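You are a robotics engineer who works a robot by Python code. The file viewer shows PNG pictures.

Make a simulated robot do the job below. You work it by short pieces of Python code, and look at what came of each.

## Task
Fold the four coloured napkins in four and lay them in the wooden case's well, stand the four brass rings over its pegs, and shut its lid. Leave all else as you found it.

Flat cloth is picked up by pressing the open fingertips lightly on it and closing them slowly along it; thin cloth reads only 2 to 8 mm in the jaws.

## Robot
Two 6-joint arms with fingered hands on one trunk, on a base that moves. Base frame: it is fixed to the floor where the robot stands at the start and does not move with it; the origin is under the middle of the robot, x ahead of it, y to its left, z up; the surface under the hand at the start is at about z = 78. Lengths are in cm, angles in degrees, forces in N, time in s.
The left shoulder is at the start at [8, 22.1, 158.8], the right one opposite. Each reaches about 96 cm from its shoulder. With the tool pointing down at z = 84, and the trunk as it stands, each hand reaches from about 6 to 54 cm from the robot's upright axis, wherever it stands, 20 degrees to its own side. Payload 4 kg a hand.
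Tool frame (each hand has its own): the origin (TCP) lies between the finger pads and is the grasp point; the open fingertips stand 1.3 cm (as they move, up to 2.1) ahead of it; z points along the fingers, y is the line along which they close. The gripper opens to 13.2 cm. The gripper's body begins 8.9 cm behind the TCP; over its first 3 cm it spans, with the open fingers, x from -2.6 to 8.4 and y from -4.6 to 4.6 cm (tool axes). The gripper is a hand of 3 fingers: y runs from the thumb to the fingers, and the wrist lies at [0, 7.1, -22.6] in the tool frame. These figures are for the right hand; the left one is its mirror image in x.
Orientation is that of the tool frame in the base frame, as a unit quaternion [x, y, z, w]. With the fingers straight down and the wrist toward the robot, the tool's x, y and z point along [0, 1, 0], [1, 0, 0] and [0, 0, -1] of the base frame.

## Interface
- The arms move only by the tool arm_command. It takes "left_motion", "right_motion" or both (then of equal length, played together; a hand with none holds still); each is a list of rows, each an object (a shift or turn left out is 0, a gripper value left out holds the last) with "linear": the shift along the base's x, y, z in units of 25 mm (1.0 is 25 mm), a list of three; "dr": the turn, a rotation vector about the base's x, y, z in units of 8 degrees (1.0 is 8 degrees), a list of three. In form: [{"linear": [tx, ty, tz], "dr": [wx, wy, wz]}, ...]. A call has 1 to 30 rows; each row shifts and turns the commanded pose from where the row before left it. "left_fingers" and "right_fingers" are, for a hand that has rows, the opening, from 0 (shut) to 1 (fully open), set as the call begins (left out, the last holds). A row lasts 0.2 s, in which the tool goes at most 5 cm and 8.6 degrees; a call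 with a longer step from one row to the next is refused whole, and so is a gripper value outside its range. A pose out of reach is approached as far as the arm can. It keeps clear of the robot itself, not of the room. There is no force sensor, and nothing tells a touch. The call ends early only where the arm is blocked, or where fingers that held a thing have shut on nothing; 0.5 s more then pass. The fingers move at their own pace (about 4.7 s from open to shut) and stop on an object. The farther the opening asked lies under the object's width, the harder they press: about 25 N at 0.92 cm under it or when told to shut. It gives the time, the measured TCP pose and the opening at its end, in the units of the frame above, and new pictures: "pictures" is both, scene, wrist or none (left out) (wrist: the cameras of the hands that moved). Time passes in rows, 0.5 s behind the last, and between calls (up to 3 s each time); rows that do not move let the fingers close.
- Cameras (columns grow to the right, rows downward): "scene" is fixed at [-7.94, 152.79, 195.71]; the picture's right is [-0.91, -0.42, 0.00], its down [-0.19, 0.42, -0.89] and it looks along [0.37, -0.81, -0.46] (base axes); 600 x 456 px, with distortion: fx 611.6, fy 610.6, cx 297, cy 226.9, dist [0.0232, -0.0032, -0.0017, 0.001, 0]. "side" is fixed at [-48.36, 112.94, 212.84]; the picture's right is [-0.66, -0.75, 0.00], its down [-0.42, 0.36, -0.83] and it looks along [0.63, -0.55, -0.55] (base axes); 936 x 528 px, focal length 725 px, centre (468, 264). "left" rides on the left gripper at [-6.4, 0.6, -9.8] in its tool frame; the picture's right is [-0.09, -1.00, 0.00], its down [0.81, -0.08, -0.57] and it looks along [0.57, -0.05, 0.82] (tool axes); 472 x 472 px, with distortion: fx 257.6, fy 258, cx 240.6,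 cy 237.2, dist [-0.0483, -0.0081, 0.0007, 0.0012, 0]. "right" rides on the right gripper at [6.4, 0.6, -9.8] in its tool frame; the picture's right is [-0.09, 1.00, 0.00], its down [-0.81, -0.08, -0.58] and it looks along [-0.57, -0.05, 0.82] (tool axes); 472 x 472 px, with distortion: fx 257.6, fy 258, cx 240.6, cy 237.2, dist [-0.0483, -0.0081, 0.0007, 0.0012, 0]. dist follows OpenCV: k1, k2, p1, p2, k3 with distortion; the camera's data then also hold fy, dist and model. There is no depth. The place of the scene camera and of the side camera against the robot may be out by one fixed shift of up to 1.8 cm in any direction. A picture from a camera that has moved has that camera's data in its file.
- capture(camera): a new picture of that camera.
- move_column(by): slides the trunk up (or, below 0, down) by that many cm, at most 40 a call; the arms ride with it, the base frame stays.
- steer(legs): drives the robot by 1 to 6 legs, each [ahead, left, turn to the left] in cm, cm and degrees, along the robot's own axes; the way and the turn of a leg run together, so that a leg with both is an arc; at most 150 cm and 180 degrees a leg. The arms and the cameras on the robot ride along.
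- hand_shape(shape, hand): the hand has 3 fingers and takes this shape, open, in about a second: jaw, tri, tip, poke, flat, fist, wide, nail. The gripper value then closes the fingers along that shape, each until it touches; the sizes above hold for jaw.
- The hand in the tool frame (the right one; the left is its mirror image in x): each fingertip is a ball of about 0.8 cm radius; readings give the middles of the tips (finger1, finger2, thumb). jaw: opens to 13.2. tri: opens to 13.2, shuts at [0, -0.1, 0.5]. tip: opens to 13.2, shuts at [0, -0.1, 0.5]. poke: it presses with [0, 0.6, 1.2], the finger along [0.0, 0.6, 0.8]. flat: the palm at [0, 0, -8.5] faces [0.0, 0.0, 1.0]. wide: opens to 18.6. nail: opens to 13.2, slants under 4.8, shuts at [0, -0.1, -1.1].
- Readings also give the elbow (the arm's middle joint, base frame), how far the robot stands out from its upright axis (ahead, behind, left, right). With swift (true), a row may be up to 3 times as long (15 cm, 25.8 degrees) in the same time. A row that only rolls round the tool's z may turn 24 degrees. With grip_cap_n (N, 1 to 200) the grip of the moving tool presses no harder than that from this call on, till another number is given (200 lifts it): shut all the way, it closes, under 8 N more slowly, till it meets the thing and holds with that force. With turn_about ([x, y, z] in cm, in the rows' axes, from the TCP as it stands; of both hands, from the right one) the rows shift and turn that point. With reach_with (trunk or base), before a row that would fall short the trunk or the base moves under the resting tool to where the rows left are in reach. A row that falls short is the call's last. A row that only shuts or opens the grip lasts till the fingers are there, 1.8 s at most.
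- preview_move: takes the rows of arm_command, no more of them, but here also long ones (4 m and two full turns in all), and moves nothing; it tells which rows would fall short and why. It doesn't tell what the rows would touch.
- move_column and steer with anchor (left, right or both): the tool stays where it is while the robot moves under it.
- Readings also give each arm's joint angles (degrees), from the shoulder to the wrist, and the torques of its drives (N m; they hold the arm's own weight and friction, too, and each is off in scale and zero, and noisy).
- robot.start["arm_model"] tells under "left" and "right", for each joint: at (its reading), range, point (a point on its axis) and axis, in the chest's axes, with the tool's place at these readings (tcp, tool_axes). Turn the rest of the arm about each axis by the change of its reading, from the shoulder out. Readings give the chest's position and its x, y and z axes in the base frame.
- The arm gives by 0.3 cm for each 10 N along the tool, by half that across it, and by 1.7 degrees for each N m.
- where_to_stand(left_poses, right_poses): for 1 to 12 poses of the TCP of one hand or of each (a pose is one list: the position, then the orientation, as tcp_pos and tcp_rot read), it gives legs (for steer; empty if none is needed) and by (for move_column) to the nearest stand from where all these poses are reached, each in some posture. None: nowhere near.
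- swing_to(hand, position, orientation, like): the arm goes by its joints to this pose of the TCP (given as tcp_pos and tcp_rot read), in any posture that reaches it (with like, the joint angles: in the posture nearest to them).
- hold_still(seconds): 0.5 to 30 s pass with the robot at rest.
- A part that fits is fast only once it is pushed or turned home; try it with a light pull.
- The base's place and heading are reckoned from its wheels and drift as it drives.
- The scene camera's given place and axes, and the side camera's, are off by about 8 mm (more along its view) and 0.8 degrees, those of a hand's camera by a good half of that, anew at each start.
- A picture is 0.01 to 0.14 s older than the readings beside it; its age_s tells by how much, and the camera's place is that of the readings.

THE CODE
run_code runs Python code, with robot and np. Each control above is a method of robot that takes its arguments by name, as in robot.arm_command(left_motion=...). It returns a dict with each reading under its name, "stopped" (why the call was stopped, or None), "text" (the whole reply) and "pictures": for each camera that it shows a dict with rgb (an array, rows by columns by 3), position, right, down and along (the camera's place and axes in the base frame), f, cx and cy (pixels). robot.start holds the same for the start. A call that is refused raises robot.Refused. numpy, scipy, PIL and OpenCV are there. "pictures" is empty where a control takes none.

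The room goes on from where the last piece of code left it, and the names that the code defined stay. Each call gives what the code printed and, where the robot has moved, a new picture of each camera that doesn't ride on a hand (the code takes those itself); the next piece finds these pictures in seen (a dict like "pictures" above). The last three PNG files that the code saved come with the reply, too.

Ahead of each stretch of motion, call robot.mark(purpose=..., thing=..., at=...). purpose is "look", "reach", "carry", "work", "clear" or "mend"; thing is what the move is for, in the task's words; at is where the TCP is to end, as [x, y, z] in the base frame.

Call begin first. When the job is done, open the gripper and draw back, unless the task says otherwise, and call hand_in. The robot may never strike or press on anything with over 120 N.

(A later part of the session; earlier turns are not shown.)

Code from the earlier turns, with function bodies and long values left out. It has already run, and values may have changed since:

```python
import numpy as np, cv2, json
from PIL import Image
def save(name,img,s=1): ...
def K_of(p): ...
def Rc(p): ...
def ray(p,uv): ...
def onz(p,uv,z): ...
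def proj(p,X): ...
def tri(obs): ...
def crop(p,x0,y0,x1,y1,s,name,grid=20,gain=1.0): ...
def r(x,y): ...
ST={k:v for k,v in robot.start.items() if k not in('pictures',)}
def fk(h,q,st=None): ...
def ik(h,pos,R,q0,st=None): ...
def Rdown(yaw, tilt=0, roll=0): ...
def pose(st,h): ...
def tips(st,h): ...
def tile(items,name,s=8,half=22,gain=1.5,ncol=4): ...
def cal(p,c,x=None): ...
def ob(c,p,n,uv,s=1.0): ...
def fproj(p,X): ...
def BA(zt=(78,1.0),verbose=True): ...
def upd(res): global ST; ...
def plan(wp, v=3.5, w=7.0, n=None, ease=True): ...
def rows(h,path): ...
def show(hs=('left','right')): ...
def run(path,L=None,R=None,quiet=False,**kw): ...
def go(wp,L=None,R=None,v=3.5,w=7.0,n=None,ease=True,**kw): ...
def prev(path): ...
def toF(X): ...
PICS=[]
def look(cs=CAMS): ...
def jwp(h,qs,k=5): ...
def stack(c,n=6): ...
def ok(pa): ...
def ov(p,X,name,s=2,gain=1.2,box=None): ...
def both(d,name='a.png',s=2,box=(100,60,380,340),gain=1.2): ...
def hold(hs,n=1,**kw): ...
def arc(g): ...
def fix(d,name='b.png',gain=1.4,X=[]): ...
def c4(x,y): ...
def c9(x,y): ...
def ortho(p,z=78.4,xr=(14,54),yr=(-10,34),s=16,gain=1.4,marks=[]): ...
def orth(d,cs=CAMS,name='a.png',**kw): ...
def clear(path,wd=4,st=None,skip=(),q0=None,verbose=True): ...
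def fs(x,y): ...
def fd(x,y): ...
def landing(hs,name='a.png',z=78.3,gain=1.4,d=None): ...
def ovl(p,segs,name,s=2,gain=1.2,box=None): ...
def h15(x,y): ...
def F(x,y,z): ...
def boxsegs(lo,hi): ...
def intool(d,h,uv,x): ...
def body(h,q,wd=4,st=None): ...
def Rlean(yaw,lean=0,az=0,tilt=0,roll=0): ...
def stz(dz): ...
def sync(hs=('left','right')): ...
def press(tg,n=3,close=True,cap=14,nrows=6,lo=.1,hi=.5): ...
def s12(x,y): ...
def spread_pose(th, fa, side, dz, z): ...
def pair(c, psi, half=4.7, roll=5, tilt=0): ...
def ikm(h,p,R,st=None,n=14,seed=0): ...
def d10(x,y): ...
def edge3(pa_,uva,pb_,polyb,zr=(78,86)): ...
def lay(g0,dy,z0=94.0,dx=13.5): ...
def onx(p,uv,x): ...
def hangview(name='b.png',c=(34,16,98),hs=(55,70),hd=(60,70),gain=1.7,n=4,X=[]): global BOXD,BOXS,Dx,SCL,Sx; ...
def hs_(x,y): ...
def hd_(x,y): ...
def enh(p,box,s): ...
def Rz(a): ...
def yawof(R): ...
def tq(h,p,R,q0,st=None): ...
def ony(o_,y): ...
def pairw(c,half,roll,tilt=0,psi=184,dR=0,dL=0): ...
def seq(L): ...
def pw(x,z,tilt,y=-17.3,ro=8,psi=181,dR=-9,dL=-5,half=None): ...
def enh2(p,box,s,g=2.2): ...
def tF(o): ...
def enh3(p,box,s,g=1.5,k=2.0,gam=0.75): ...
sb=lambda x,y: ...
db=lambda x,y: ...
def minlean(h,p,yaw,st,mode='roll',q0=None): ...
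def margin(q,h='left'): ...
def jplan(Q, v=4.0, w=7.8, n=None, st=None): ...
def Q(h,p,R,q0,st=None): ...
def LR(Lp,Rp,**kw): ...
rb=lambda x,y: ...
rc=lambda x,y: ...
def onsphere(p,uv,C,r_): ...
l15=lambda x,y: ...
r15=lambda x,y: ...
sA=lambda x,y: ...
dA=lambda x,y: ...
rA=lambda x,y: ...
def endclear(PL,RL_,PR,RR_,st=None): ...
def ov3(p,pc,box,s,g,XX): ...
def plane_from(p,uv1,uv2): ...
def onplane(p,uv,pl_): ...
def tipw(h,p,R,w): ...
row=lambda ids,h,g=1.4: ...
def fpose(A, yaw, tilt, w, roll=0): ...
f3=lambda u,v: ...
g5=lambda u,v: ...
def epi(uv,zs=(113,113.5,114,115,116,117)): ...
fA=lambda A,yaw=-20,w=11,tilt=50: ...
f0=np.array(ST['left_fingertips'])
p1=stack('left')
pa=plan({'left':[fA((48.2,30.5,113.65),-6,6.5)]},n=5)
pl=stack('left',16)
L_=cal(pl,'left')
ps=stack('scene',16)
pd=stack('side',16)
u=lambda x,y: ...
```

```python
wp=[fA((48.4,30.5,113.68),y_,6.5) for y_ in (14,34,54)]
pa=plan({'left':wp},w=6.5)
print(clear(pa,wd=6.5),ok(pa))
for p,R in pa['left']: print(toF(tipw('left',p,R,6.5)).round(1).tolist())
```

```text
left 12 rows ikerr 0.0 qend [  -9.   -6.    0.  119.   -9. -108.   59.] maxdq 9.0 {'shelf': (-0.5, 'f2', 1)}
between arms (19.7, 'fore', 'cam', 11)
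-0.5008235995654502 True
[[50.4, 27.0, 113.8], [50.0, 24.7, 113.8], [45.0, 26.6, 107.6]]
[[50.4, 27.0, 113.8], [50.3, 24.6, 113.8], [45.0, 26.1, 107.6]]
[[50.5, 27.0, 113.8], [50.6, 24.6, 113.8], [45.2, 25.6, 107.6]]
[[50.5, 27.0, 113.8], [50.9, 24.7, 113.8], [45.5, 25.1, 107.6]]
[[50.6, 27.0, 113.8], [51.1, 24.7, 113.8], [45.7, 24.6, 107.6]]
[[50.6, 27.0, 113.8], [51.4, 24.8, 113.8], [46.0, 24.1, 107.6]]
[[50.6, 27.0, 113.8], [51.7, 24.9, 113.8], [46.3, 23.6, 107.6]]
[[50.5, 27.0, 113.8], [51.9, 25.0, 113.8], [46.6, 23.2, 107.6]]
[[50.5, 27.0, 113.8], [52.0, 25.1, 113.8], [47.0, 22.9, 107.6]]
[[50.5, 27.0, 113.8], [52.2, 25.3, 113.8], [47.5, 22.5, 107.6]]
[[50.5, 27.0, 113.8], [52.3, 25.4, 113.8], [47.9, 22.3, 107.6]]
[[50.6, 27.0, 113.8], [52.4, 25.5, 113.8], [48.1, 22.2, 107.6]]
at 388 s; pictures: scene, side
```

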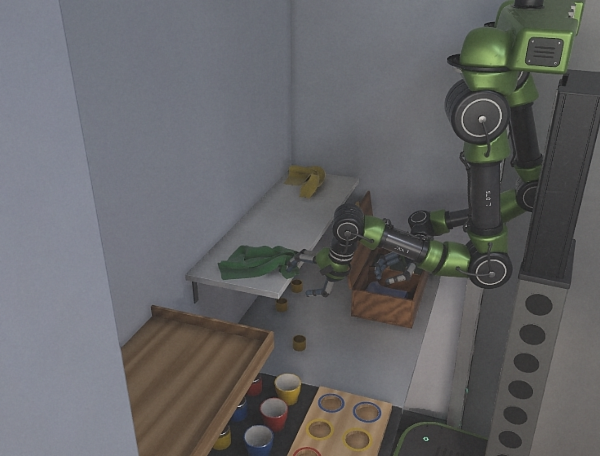

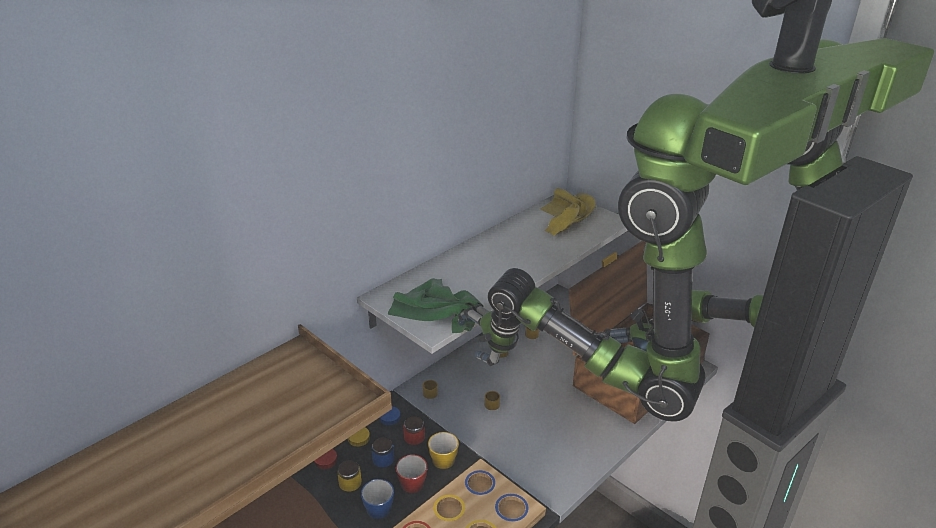

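```python
robot.mark(purpose='work',thing='green napkin: turn its corner over the shelf edge',at=list(wp[-1][0]))
run(pa)
print(toF(tips(ST,'left')),np.array(ST['left_fingertips'])-f0)
d=look()
pl=stack('left',10);ps=stack('scene',12);pd=stack('side',12)
Image.fromarray(enh3(pl,(40,70,340,370),4,1.5)).save('a.png')
orth({'scene':ps,'side':pd},['scene','side'],'b.png',xr=(38,62),yr=(18,42),s=30,z=113.2,gain=1.8)
```

```text
left pos [ 47.63  27.27 111.16] err [-0.12 -0.08  0.15] rot err [ 0.4  -0.28  0.22] w 6.44 q [-9.3, -6.6, 0.0, 119.6, -9.9, -108.1, 60.0] tq [1.36, 4.71, 0.45, 6.32, -0.04, -0.04, 0.22]
t 390.6 stopped None chest [0.07, -0.04, 158.75]
[[ 52.19  25.43 114.04]
 [ 50.37  26.83 113.99]
 [ 47.88  22.08 107.75]] [[ 0.07  0.14 -0.08]
 [ 0.   -0.03 -0.04]
 [ 0.    0.    0.  ]]
pic set 91
at 391 s; pictures: scene, side, a.png, b.png
```

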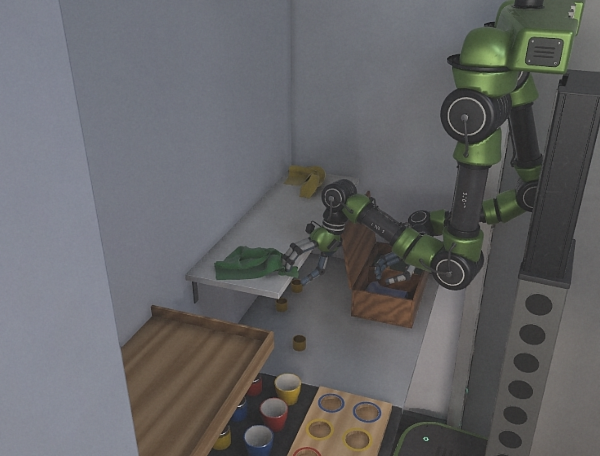

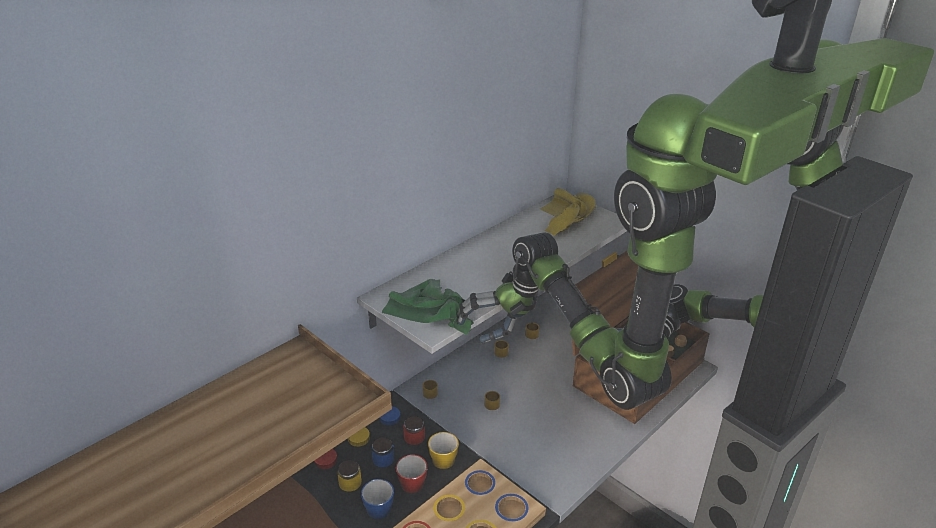

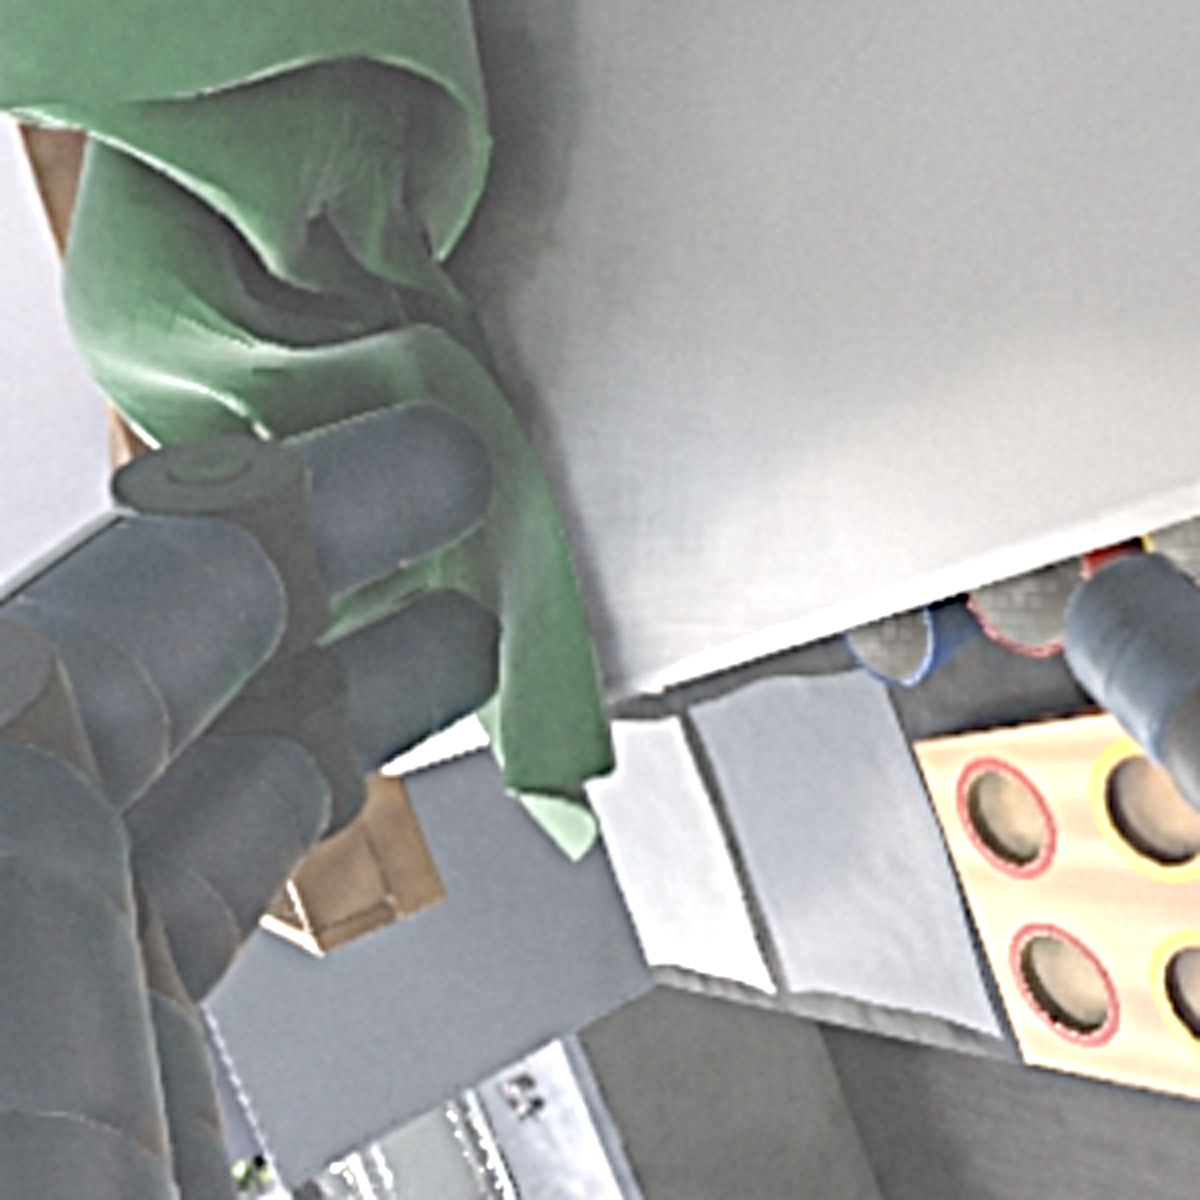

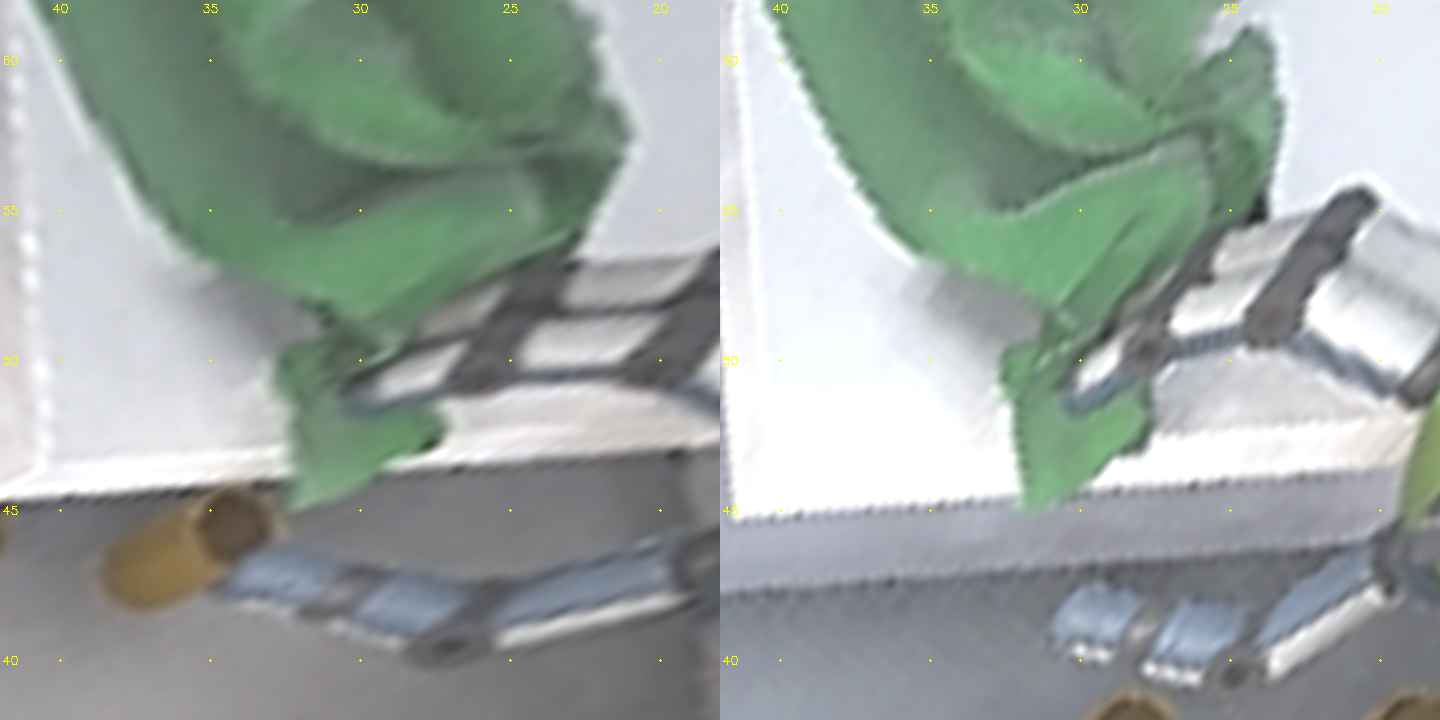

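```python
robot.mark(purpose='reach',thing='green napkin: its corner',at=list(fA((48.6,31.4,115.4),-14,5.5)[0]))
wp=[fA((48.1,30.3,115.2),46,6.3),fA((48.0,30.8,115.6),15,5.8),fA((48.4,31.4,115.3),-14,5.5)]
pa=plan({'left':wp},w=8)
if clear(pa,wd=6)>.5 and ok(pa): run(pa,L=5.5)
print(toF(tips(ST,'left')),tips(ST,'left'))
d=look()
pl=stack('left',10);ps=stack('scene',12);pd=stack('side',12)
Image.fromarray(enh3(pl,(60,90,340,330),5,1.5)).save('a.png')
orth({'scene':ps,'side':pd},['scene','side'],'b.png',xr=(38,62),yr=(18,42),s=30,z=113.2,gain=1.8)
```

```text
left 11 rows ikerr 0.0 qend [  25.  -12.    0.  128.    7. -108.  -37.] maxdq 11.0 {'shelf': (-0.0, 'f2', 0)}
between arms (20.1, 'fore', 'cam', 0)
left pos [ 45.58  30.99 113.02] err [-0.06  0.1   0.01] rot err [-0.18 -0.19  0.13] w 5.54 q [25.6, -12.8, 0.0, 128.8, 6.9, -108.0, -36.8] tq [1.15, 4.37, 0.31, 8.11, 0.15, 0.25, 0.19]
t 393.4 stopped None chest [0.1, 0.03, 158.75]
[[ 49.73  25.81 115.42]
 [ 50.51  28.1  115.36]
 [ 45.7   28.4  109.94]] [[ 47.81  29.22 115.42]
 [ 48.42  31.55 115.36]
 [ 43.61  31.52 109.94]]
pic set 92
at 393 s; pictures: scene, side, a.png, b.png
```

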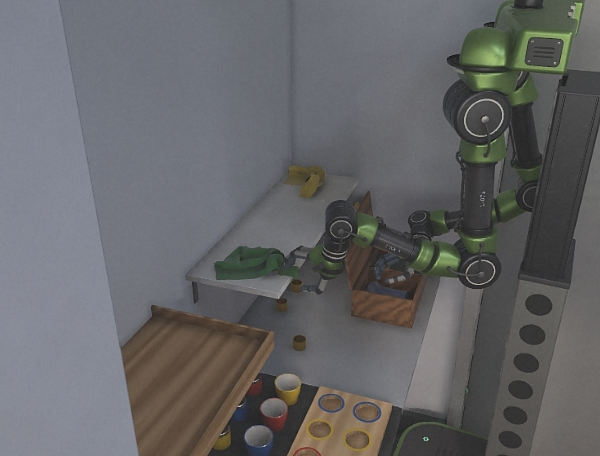

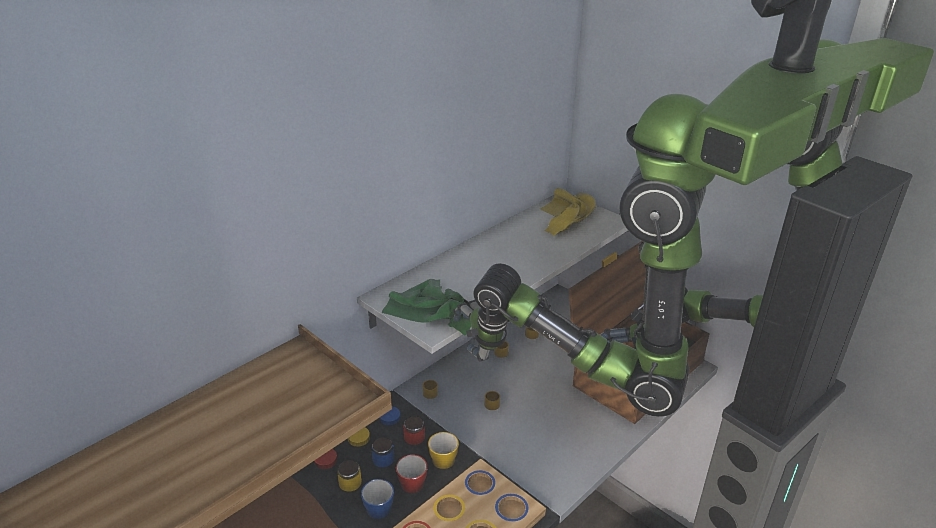

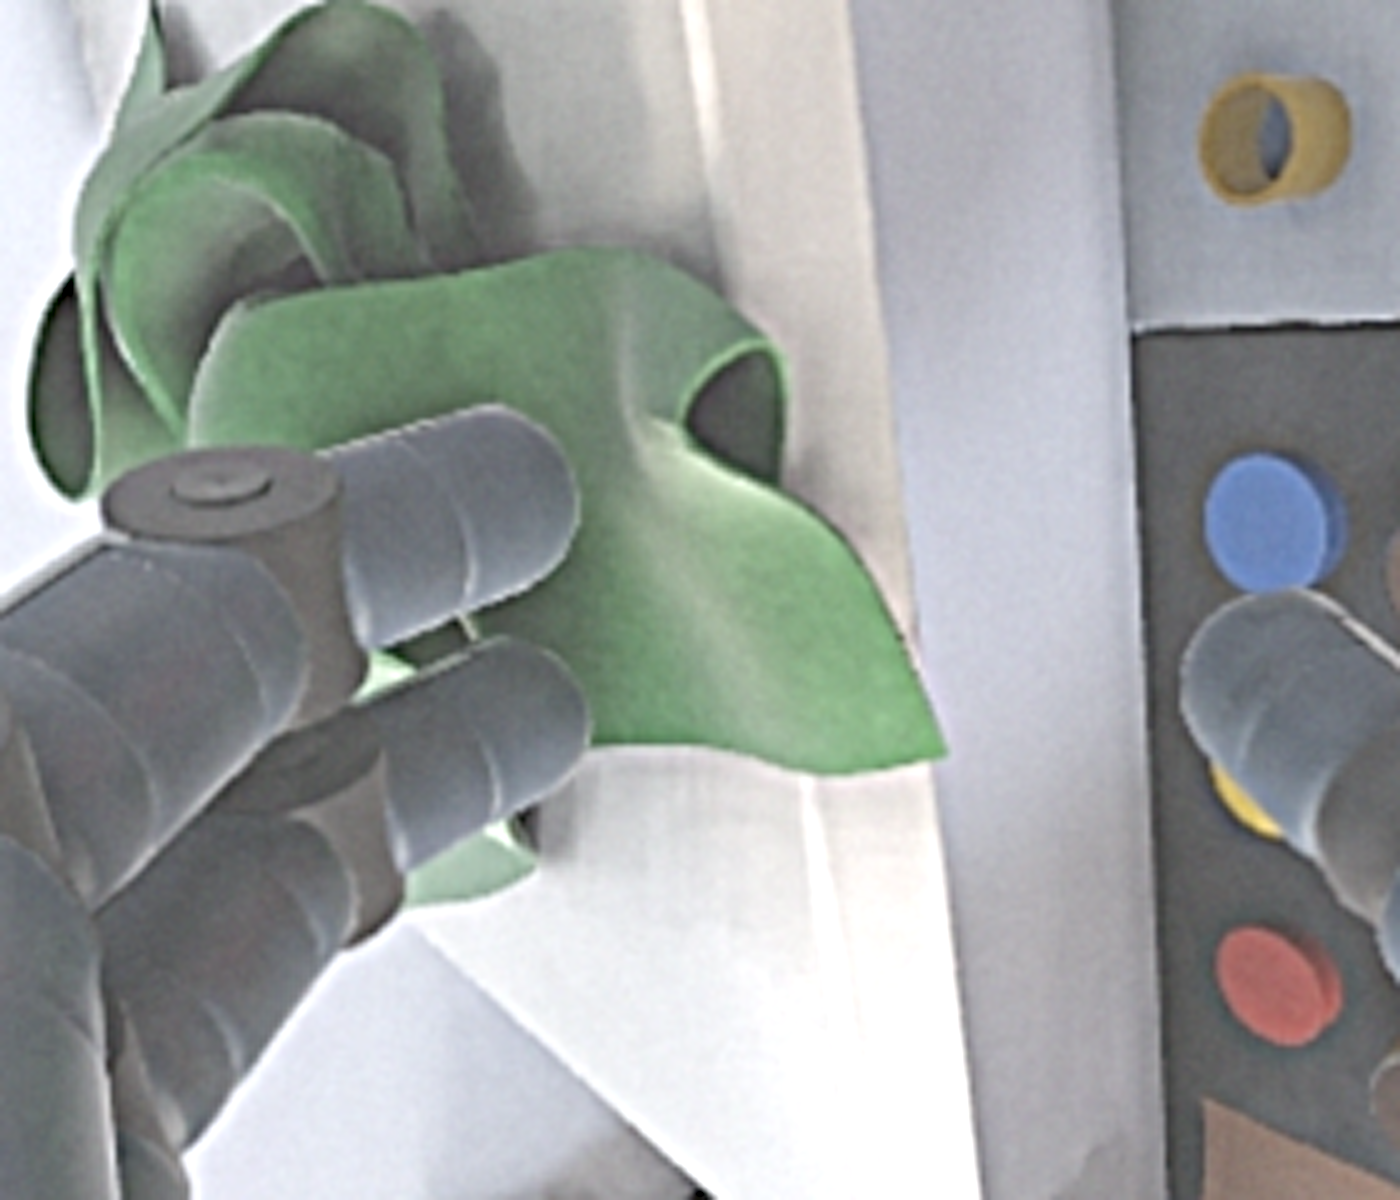

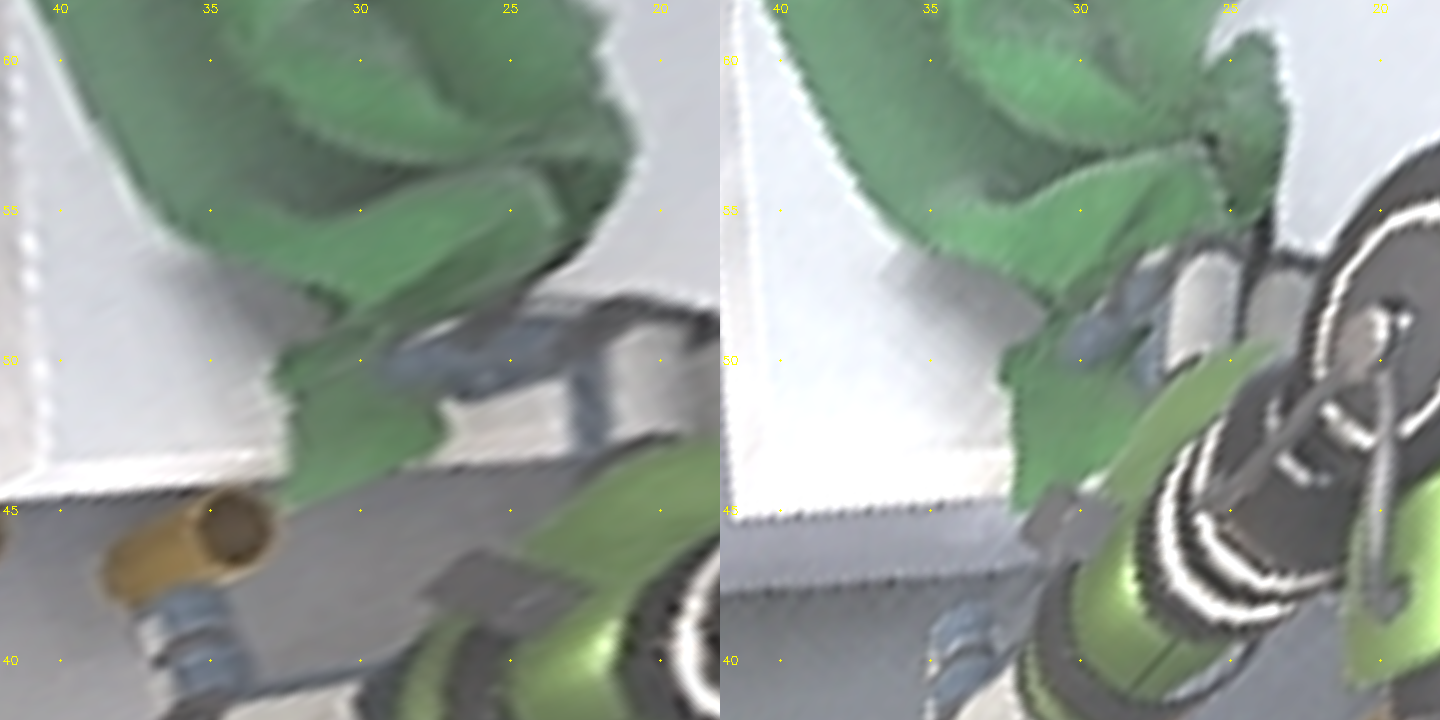

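```python
L_=cal(pl,'left');S_=cal(ps,'scene')
uvT=(60+947/5-.5,90+755/5-.5)
print([onz(L_,uvT,z).round(2) for z in (112.4,112.8,113.2)],[onz(L_,(60+830/5,90+525/5),z).round(2) for z in (113.2,113.6)],onz(L_,(60+700/5,90+745/5),113.2))
print('edge',toF(onz(L_,(60+812/5,90+800/5),113.0)))
RG=Rdown(-24,50)
def th(T,w,R=RG): return (np.array(T,float)-R@np.array([0,-(w/2+.85),.4]),R)
wp=[(np.array([45.9,31.2,113.3]),Rdown(-19,50)),th((45.5,31.6,112.0),3.2),th((46.0,31.4,113.7),3.2)]
pa=plan({'left':wp},n=6)
robot.mark(purpose='reach',thing='green napkin: its corner',at=[47.8,30.6,115.1])
if ok(pa): run(pa,L=3.2)
print(tips(ST,'left'))
d=look()
Image.fromarray(enh3(stack('left'),(60,90,340,330),5,1.5)).save('a.png')
Image.fromarray(enh3(stack('scene',12),(265,240,325,290),18,1.8,k=2.2)).save('b.png')
```

```text
[array([ 45.46,  31.93, 112.4 ]), array([ 44.99,  31.64, 112.8 ]), array([ 44.52,  31.34, 113.2 ])] [array([ 45.88,  29.63, 113.2 ]), array([ 45.32,  29.44, 113.6 ])] [ 48.69  32.6  113.2 ]
edge [ 49.04  29.36 113.  ]
STOPPED time: 395.4
left_tcp_pos: [47.09, 30.95, 115.87]
left_tcp_rot: [0.758, 0.496, 0.23, 0.356]
left_gripper_width: 3.2
left_shape: jaw
left_fingertips: [[-1.17, 2.38, 0.56], [1.21, 2.42, 0.51], [-0.06, -2.48, 0.42]]
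left_joint angles: [27.3, -6.3, 0.0, 128.0, 8.9, -115.2, -46.8]
left_joint torques: [0.87, 6.26, 0.7, 8.17, 0.09, 0.34, 0.22]
left_elbow: [7.7, 21.9, 121.1]
right_tcp_pos: [30.57, 2.53, 100.18]
right_tcp_rot: [0.716, 0.401, 0.499, -0.278]
right_gripper_width: 3.02
right_shape: jaw
right_fingertips: [[1.21, 2.17, 0.48], [-1.23, 2.28, 0.44], [-0.02, -2.39, 0.47]]
right_joint angles: [-9.3, -26.2, 0.0, 95.9, 75.2, -85.5, -6.5]
right_joint torques: [0.79, -0.28, -0.4, 7.9, 1.11, -0.24, -0.2]
right_elbow: [-5.0, -24.2, 123.4]
left joints allow a turn about the tool's z of: [120.0, 0.0]
trunk travel left (down, up): [-84.0, 0.0]
robot x, y, heading: [-0.27, 0.23, 0.4]
stands out: [51.0, 29.0, 42.0, 30.0]
chest position: [0.13, 0.05, 158.75]
chest axes: [[1.0, 0.0, -0.0008], [0.0, 1.0, -0.0003], [0.0008, 0.0003, 1.0]]
stopped in row 6 (left hand): the held thing left the tool; the commanded pose is now the measured one
left pos [ 47.09  30.95 115.87] err [0. 0. 0.] rot err [0. 0. 0.] w 3.2 q [27.3, -6.3, 0.0, 128.0, 8.9, -115.2, -46.8] tq [0.87, 6.26, 0.7, 8.17, 0.09, 0.34, 0.22]
t 395.4 stopped stopped in row 6 (left hand): the held thing left the tool; the commanded pose is now the measured one chest [0.13, 0.05, 158.75]
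[[ 48.41  29.1  117.34]
 [ 49.36  31.28 117.4 ]
 [ 45.9   31.4  113.7 ]]
pic set 93
at 395 s; pictures: scene, side, a.png, b.png
```

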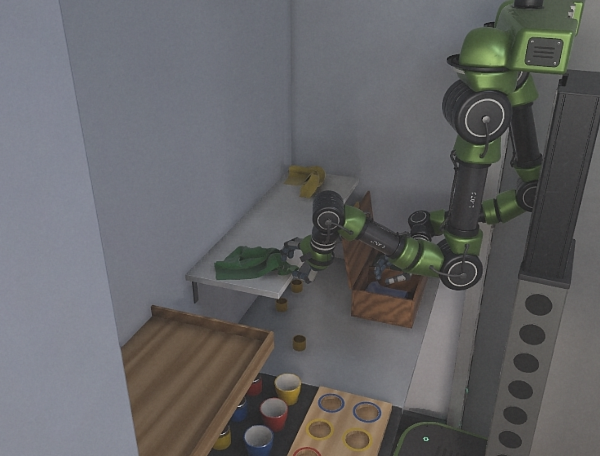

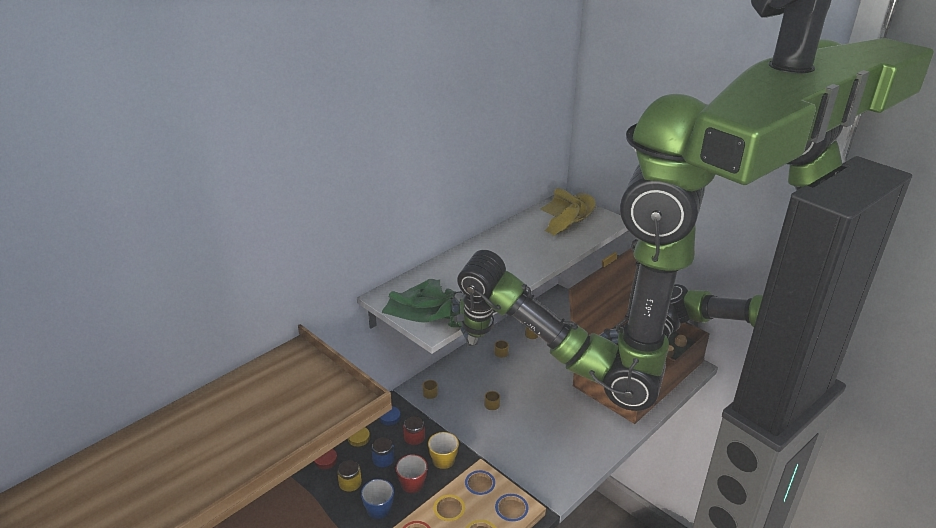

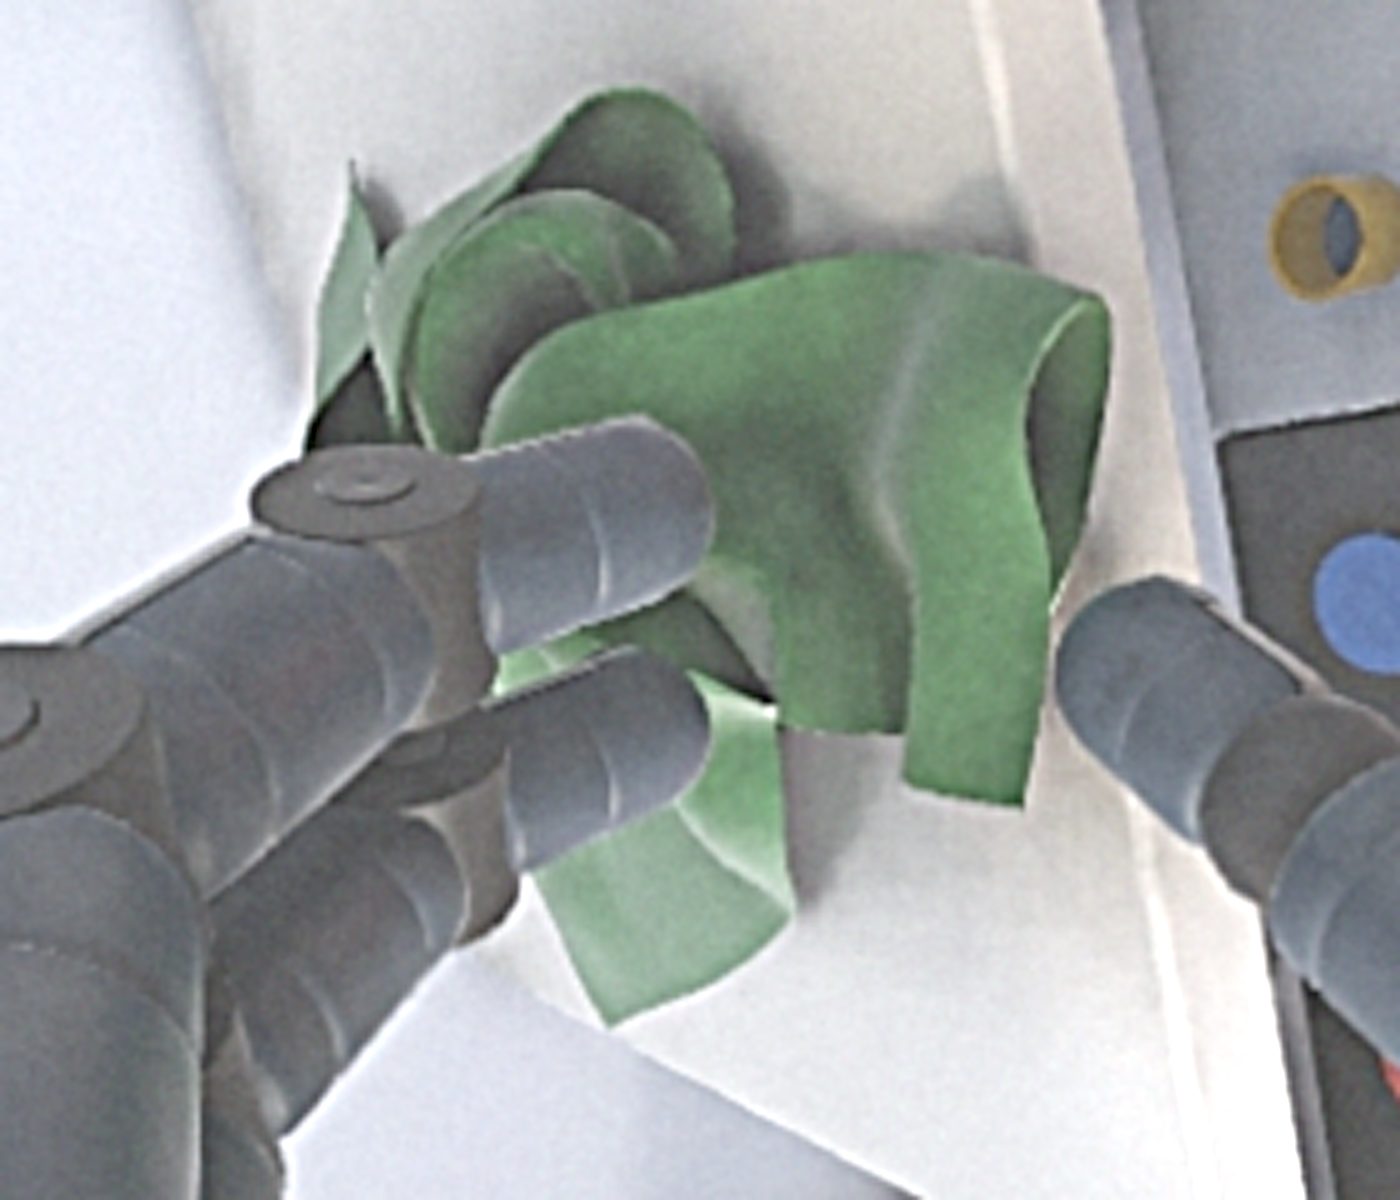

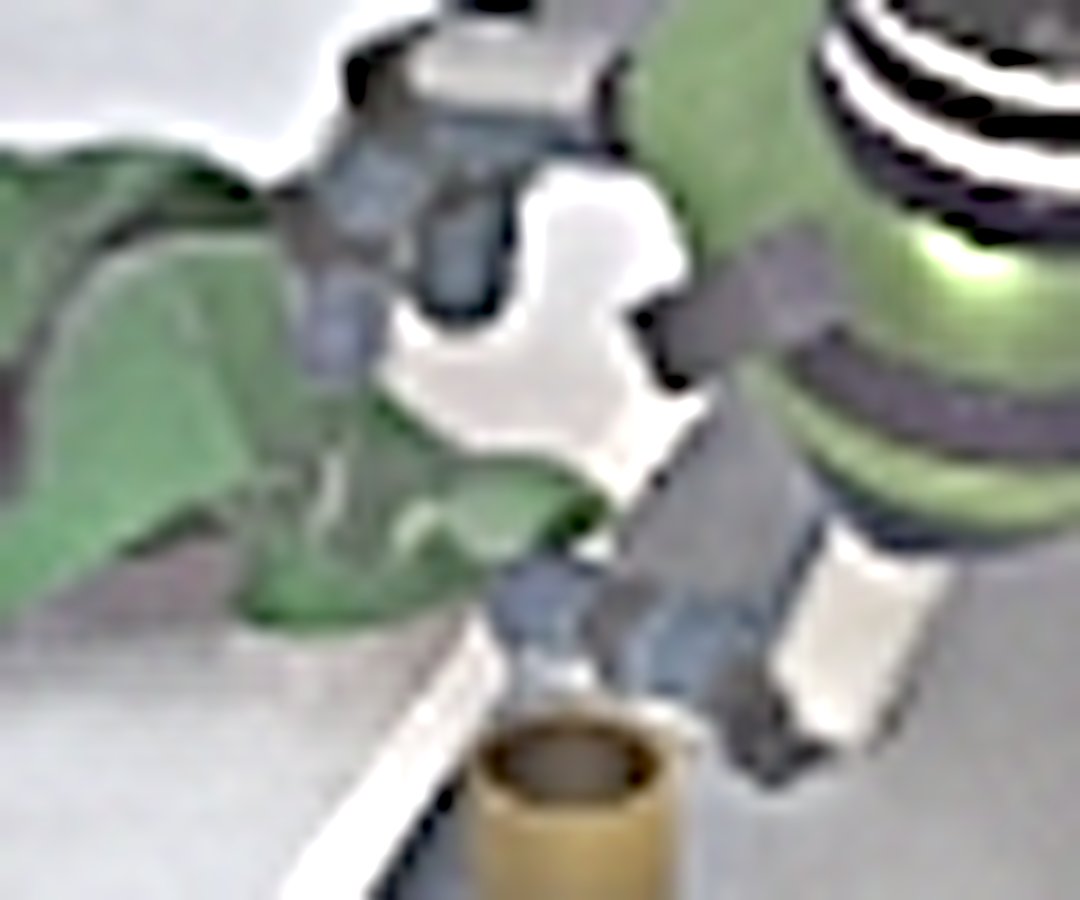

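```python
pl=stack('left',10);ps=stack('scene',24);pd=stack('side',24);L_=cal(pl,'left');S_=cal(ps,'scene');D_=cal(pd,'side')
u5=lambda x,y:(60+x/5-.5,90+y/5-.5)
zs=(113.3,113.8,114.3,114.8,115.3)
XX=[]
for nm,uv,col in (('tip',u5(1025,805),(255,0,0)),('hump',u5(905,775),(255,255,0)),('e2',u5(1050,600),(0,0,255)),('loop',u5(1100,300),(255,0,255))):
    X=np.array([onz(L_,uv,z) for z in zs]);print(nm,X.round(1).tolist());XX.append((X,col))
XX.append((tips(ST,'left'),(0,255,255)))
a=ov3(ps,S_,(275,250,315,285),24,1.8,[]);b=ov3(ps,S_,(275,250,315,285),24,1.8,XX)
Image.fromarray(np.hstack([a,b])).save('c.png')
a=ov3(pd,D_,(440,305,480,340),24,1.8,[]);b=ov3(pd,D_,(440,305,480,340),24,1.8,XX)
Image.fromarray(np.hstack([a,b])).save('d.png')
```

```text
tip [[48.4, 33.3, 113.3], [47.8, 33.0, 113.8], [47.2, 32.8, 114.3], [46.6, 32.5, 114.8], [46.1, 32.2, 115.3]]
hump [[50.5, 33.3, 113.3], [49.8, 33.0, 113.8], [49.1, 32.7, 114.3], [48.5, 32.4, 114.8], [47.8, 32.2, 115.3]]
e2 [[47.5, 30.9, 113.3], [47.0, 30.7, 113.8], [46.4, 30.6, 114.3], [45.9, 30.5, 114.8], [45.4, 30.3, 115.3]]
loop [[46.3, 28.1, 113.3], [45.8, 28.1, 113.8], [45.4, 28.1, 114.3], [44.9, 28.1, 114.8], [44.5, 28.1, 115.3]]
at 395 s; pictures: c.png, d.png
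```

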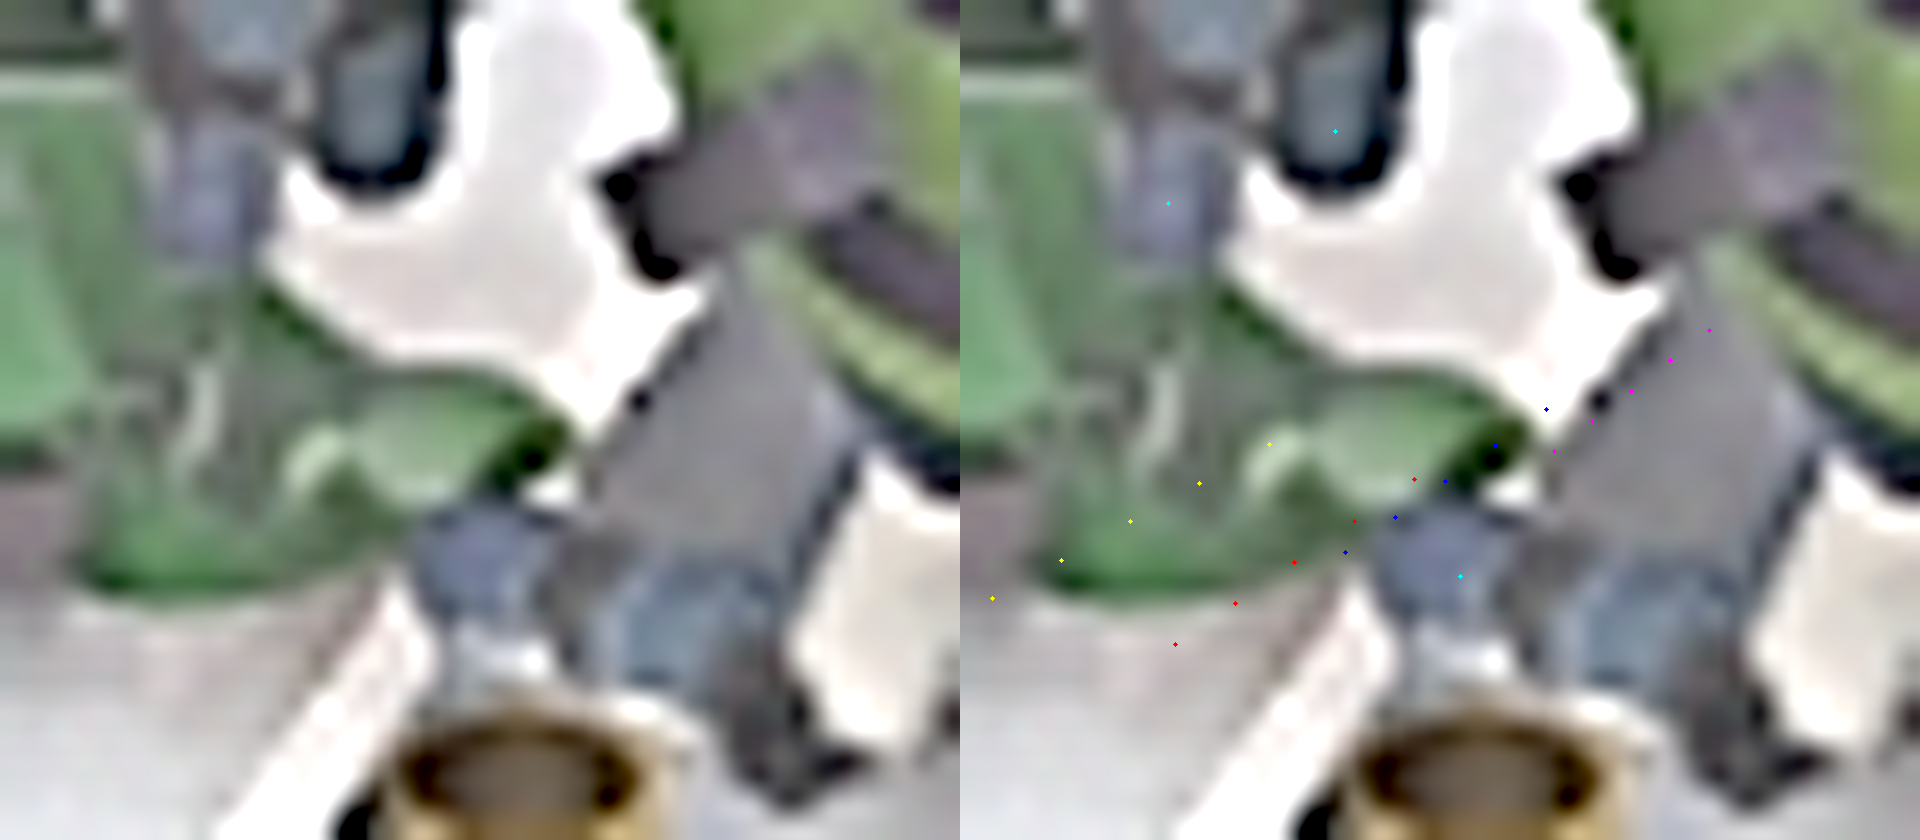

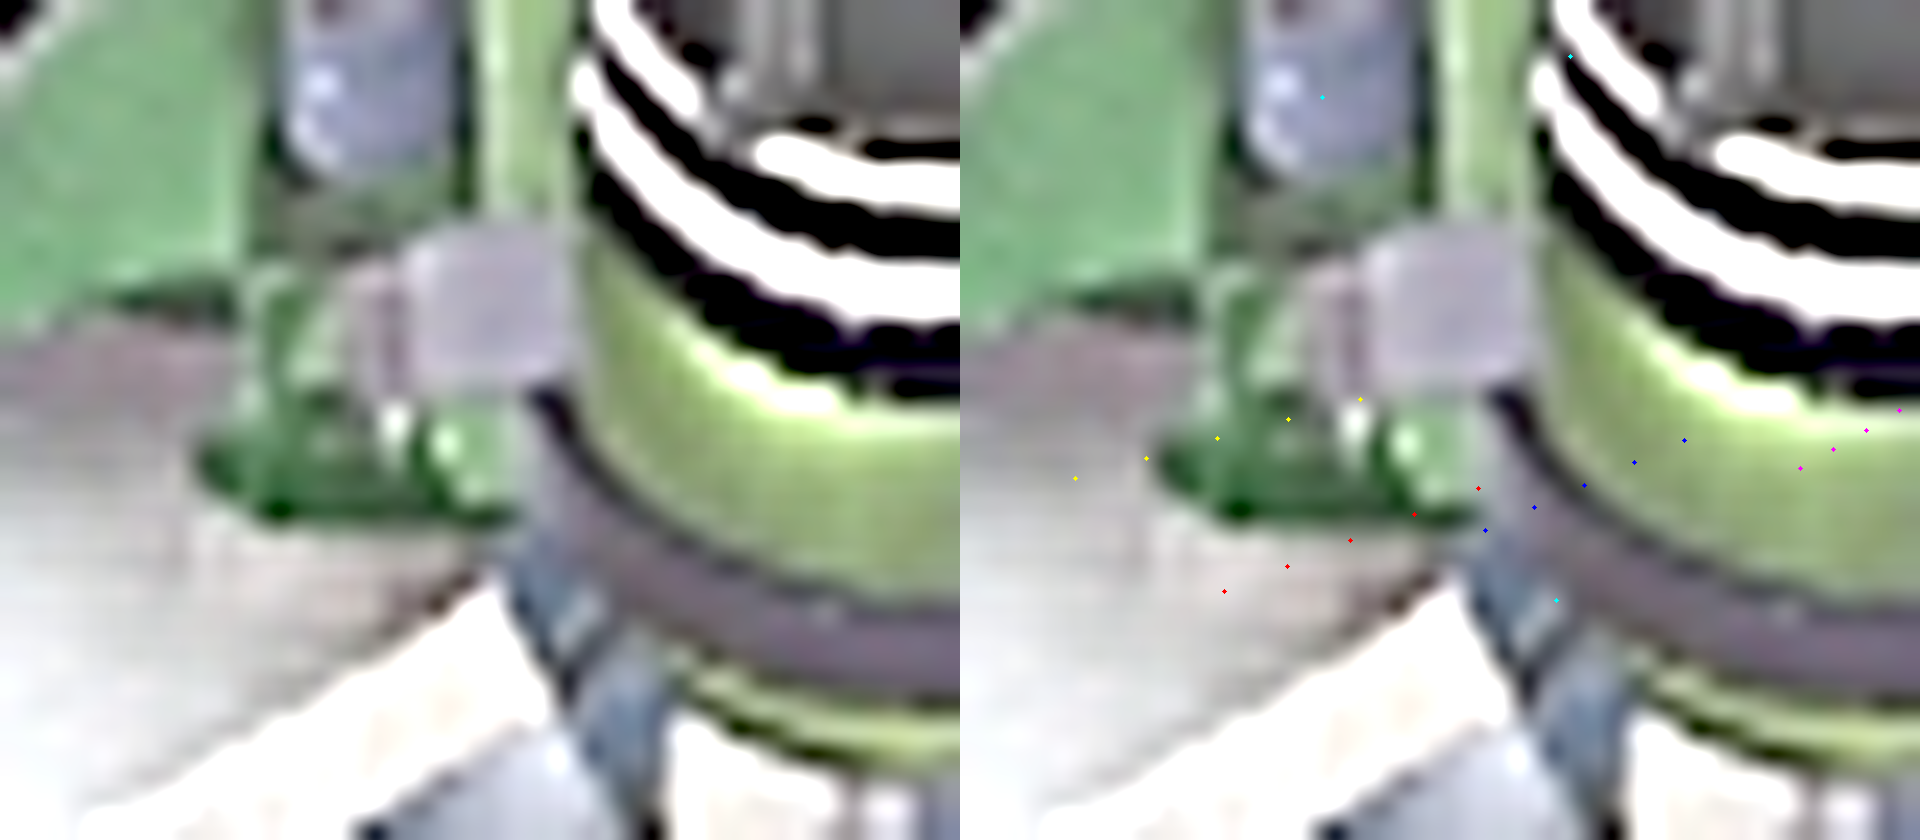

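```python
sync(['left'])
RG=Rdown(-21,56)
wp=[th((46.3,30.9,113.85),3.2,Rdown(-22,54)),th((47.25,30.55,114.1),3.2,RG)]
pa=plan({'left':wp},n=4)
if ok(pa): run(pa)
print(tips(ST,'left'))
d=look()
Image.fromarray(enh3(stack('left'),(110,110,350,310),6,1.5)).save('a.png')
Image.fromarray(enh3(stack('scene',16),(275,250,315,285),24,1.8,k=2.2)).save('b.png')
```

```text
left pos [ 48.27  30.16 116.35] err [ 0.05 -0.02 -0.  ] rot err [ 0.16 -0.03  0.05] w 3.24 q [26.8, -8.8, 0.0, 128.7, 12.4, -108.5, -42.7] tq [0.92, 4.91, 0.65, 8.57, 0.17, 0.44, 0.25]
t 396.6 stopped None chest [0.15, 0.05, 158.75]
[[ 49.53  28.42 118.01]
 [ 50.36  30.65 118.07]
 [ 47.28  30.48 114.06]]
pic set 94
at 397 s; pictures: scene, side, a.png, b.png
```

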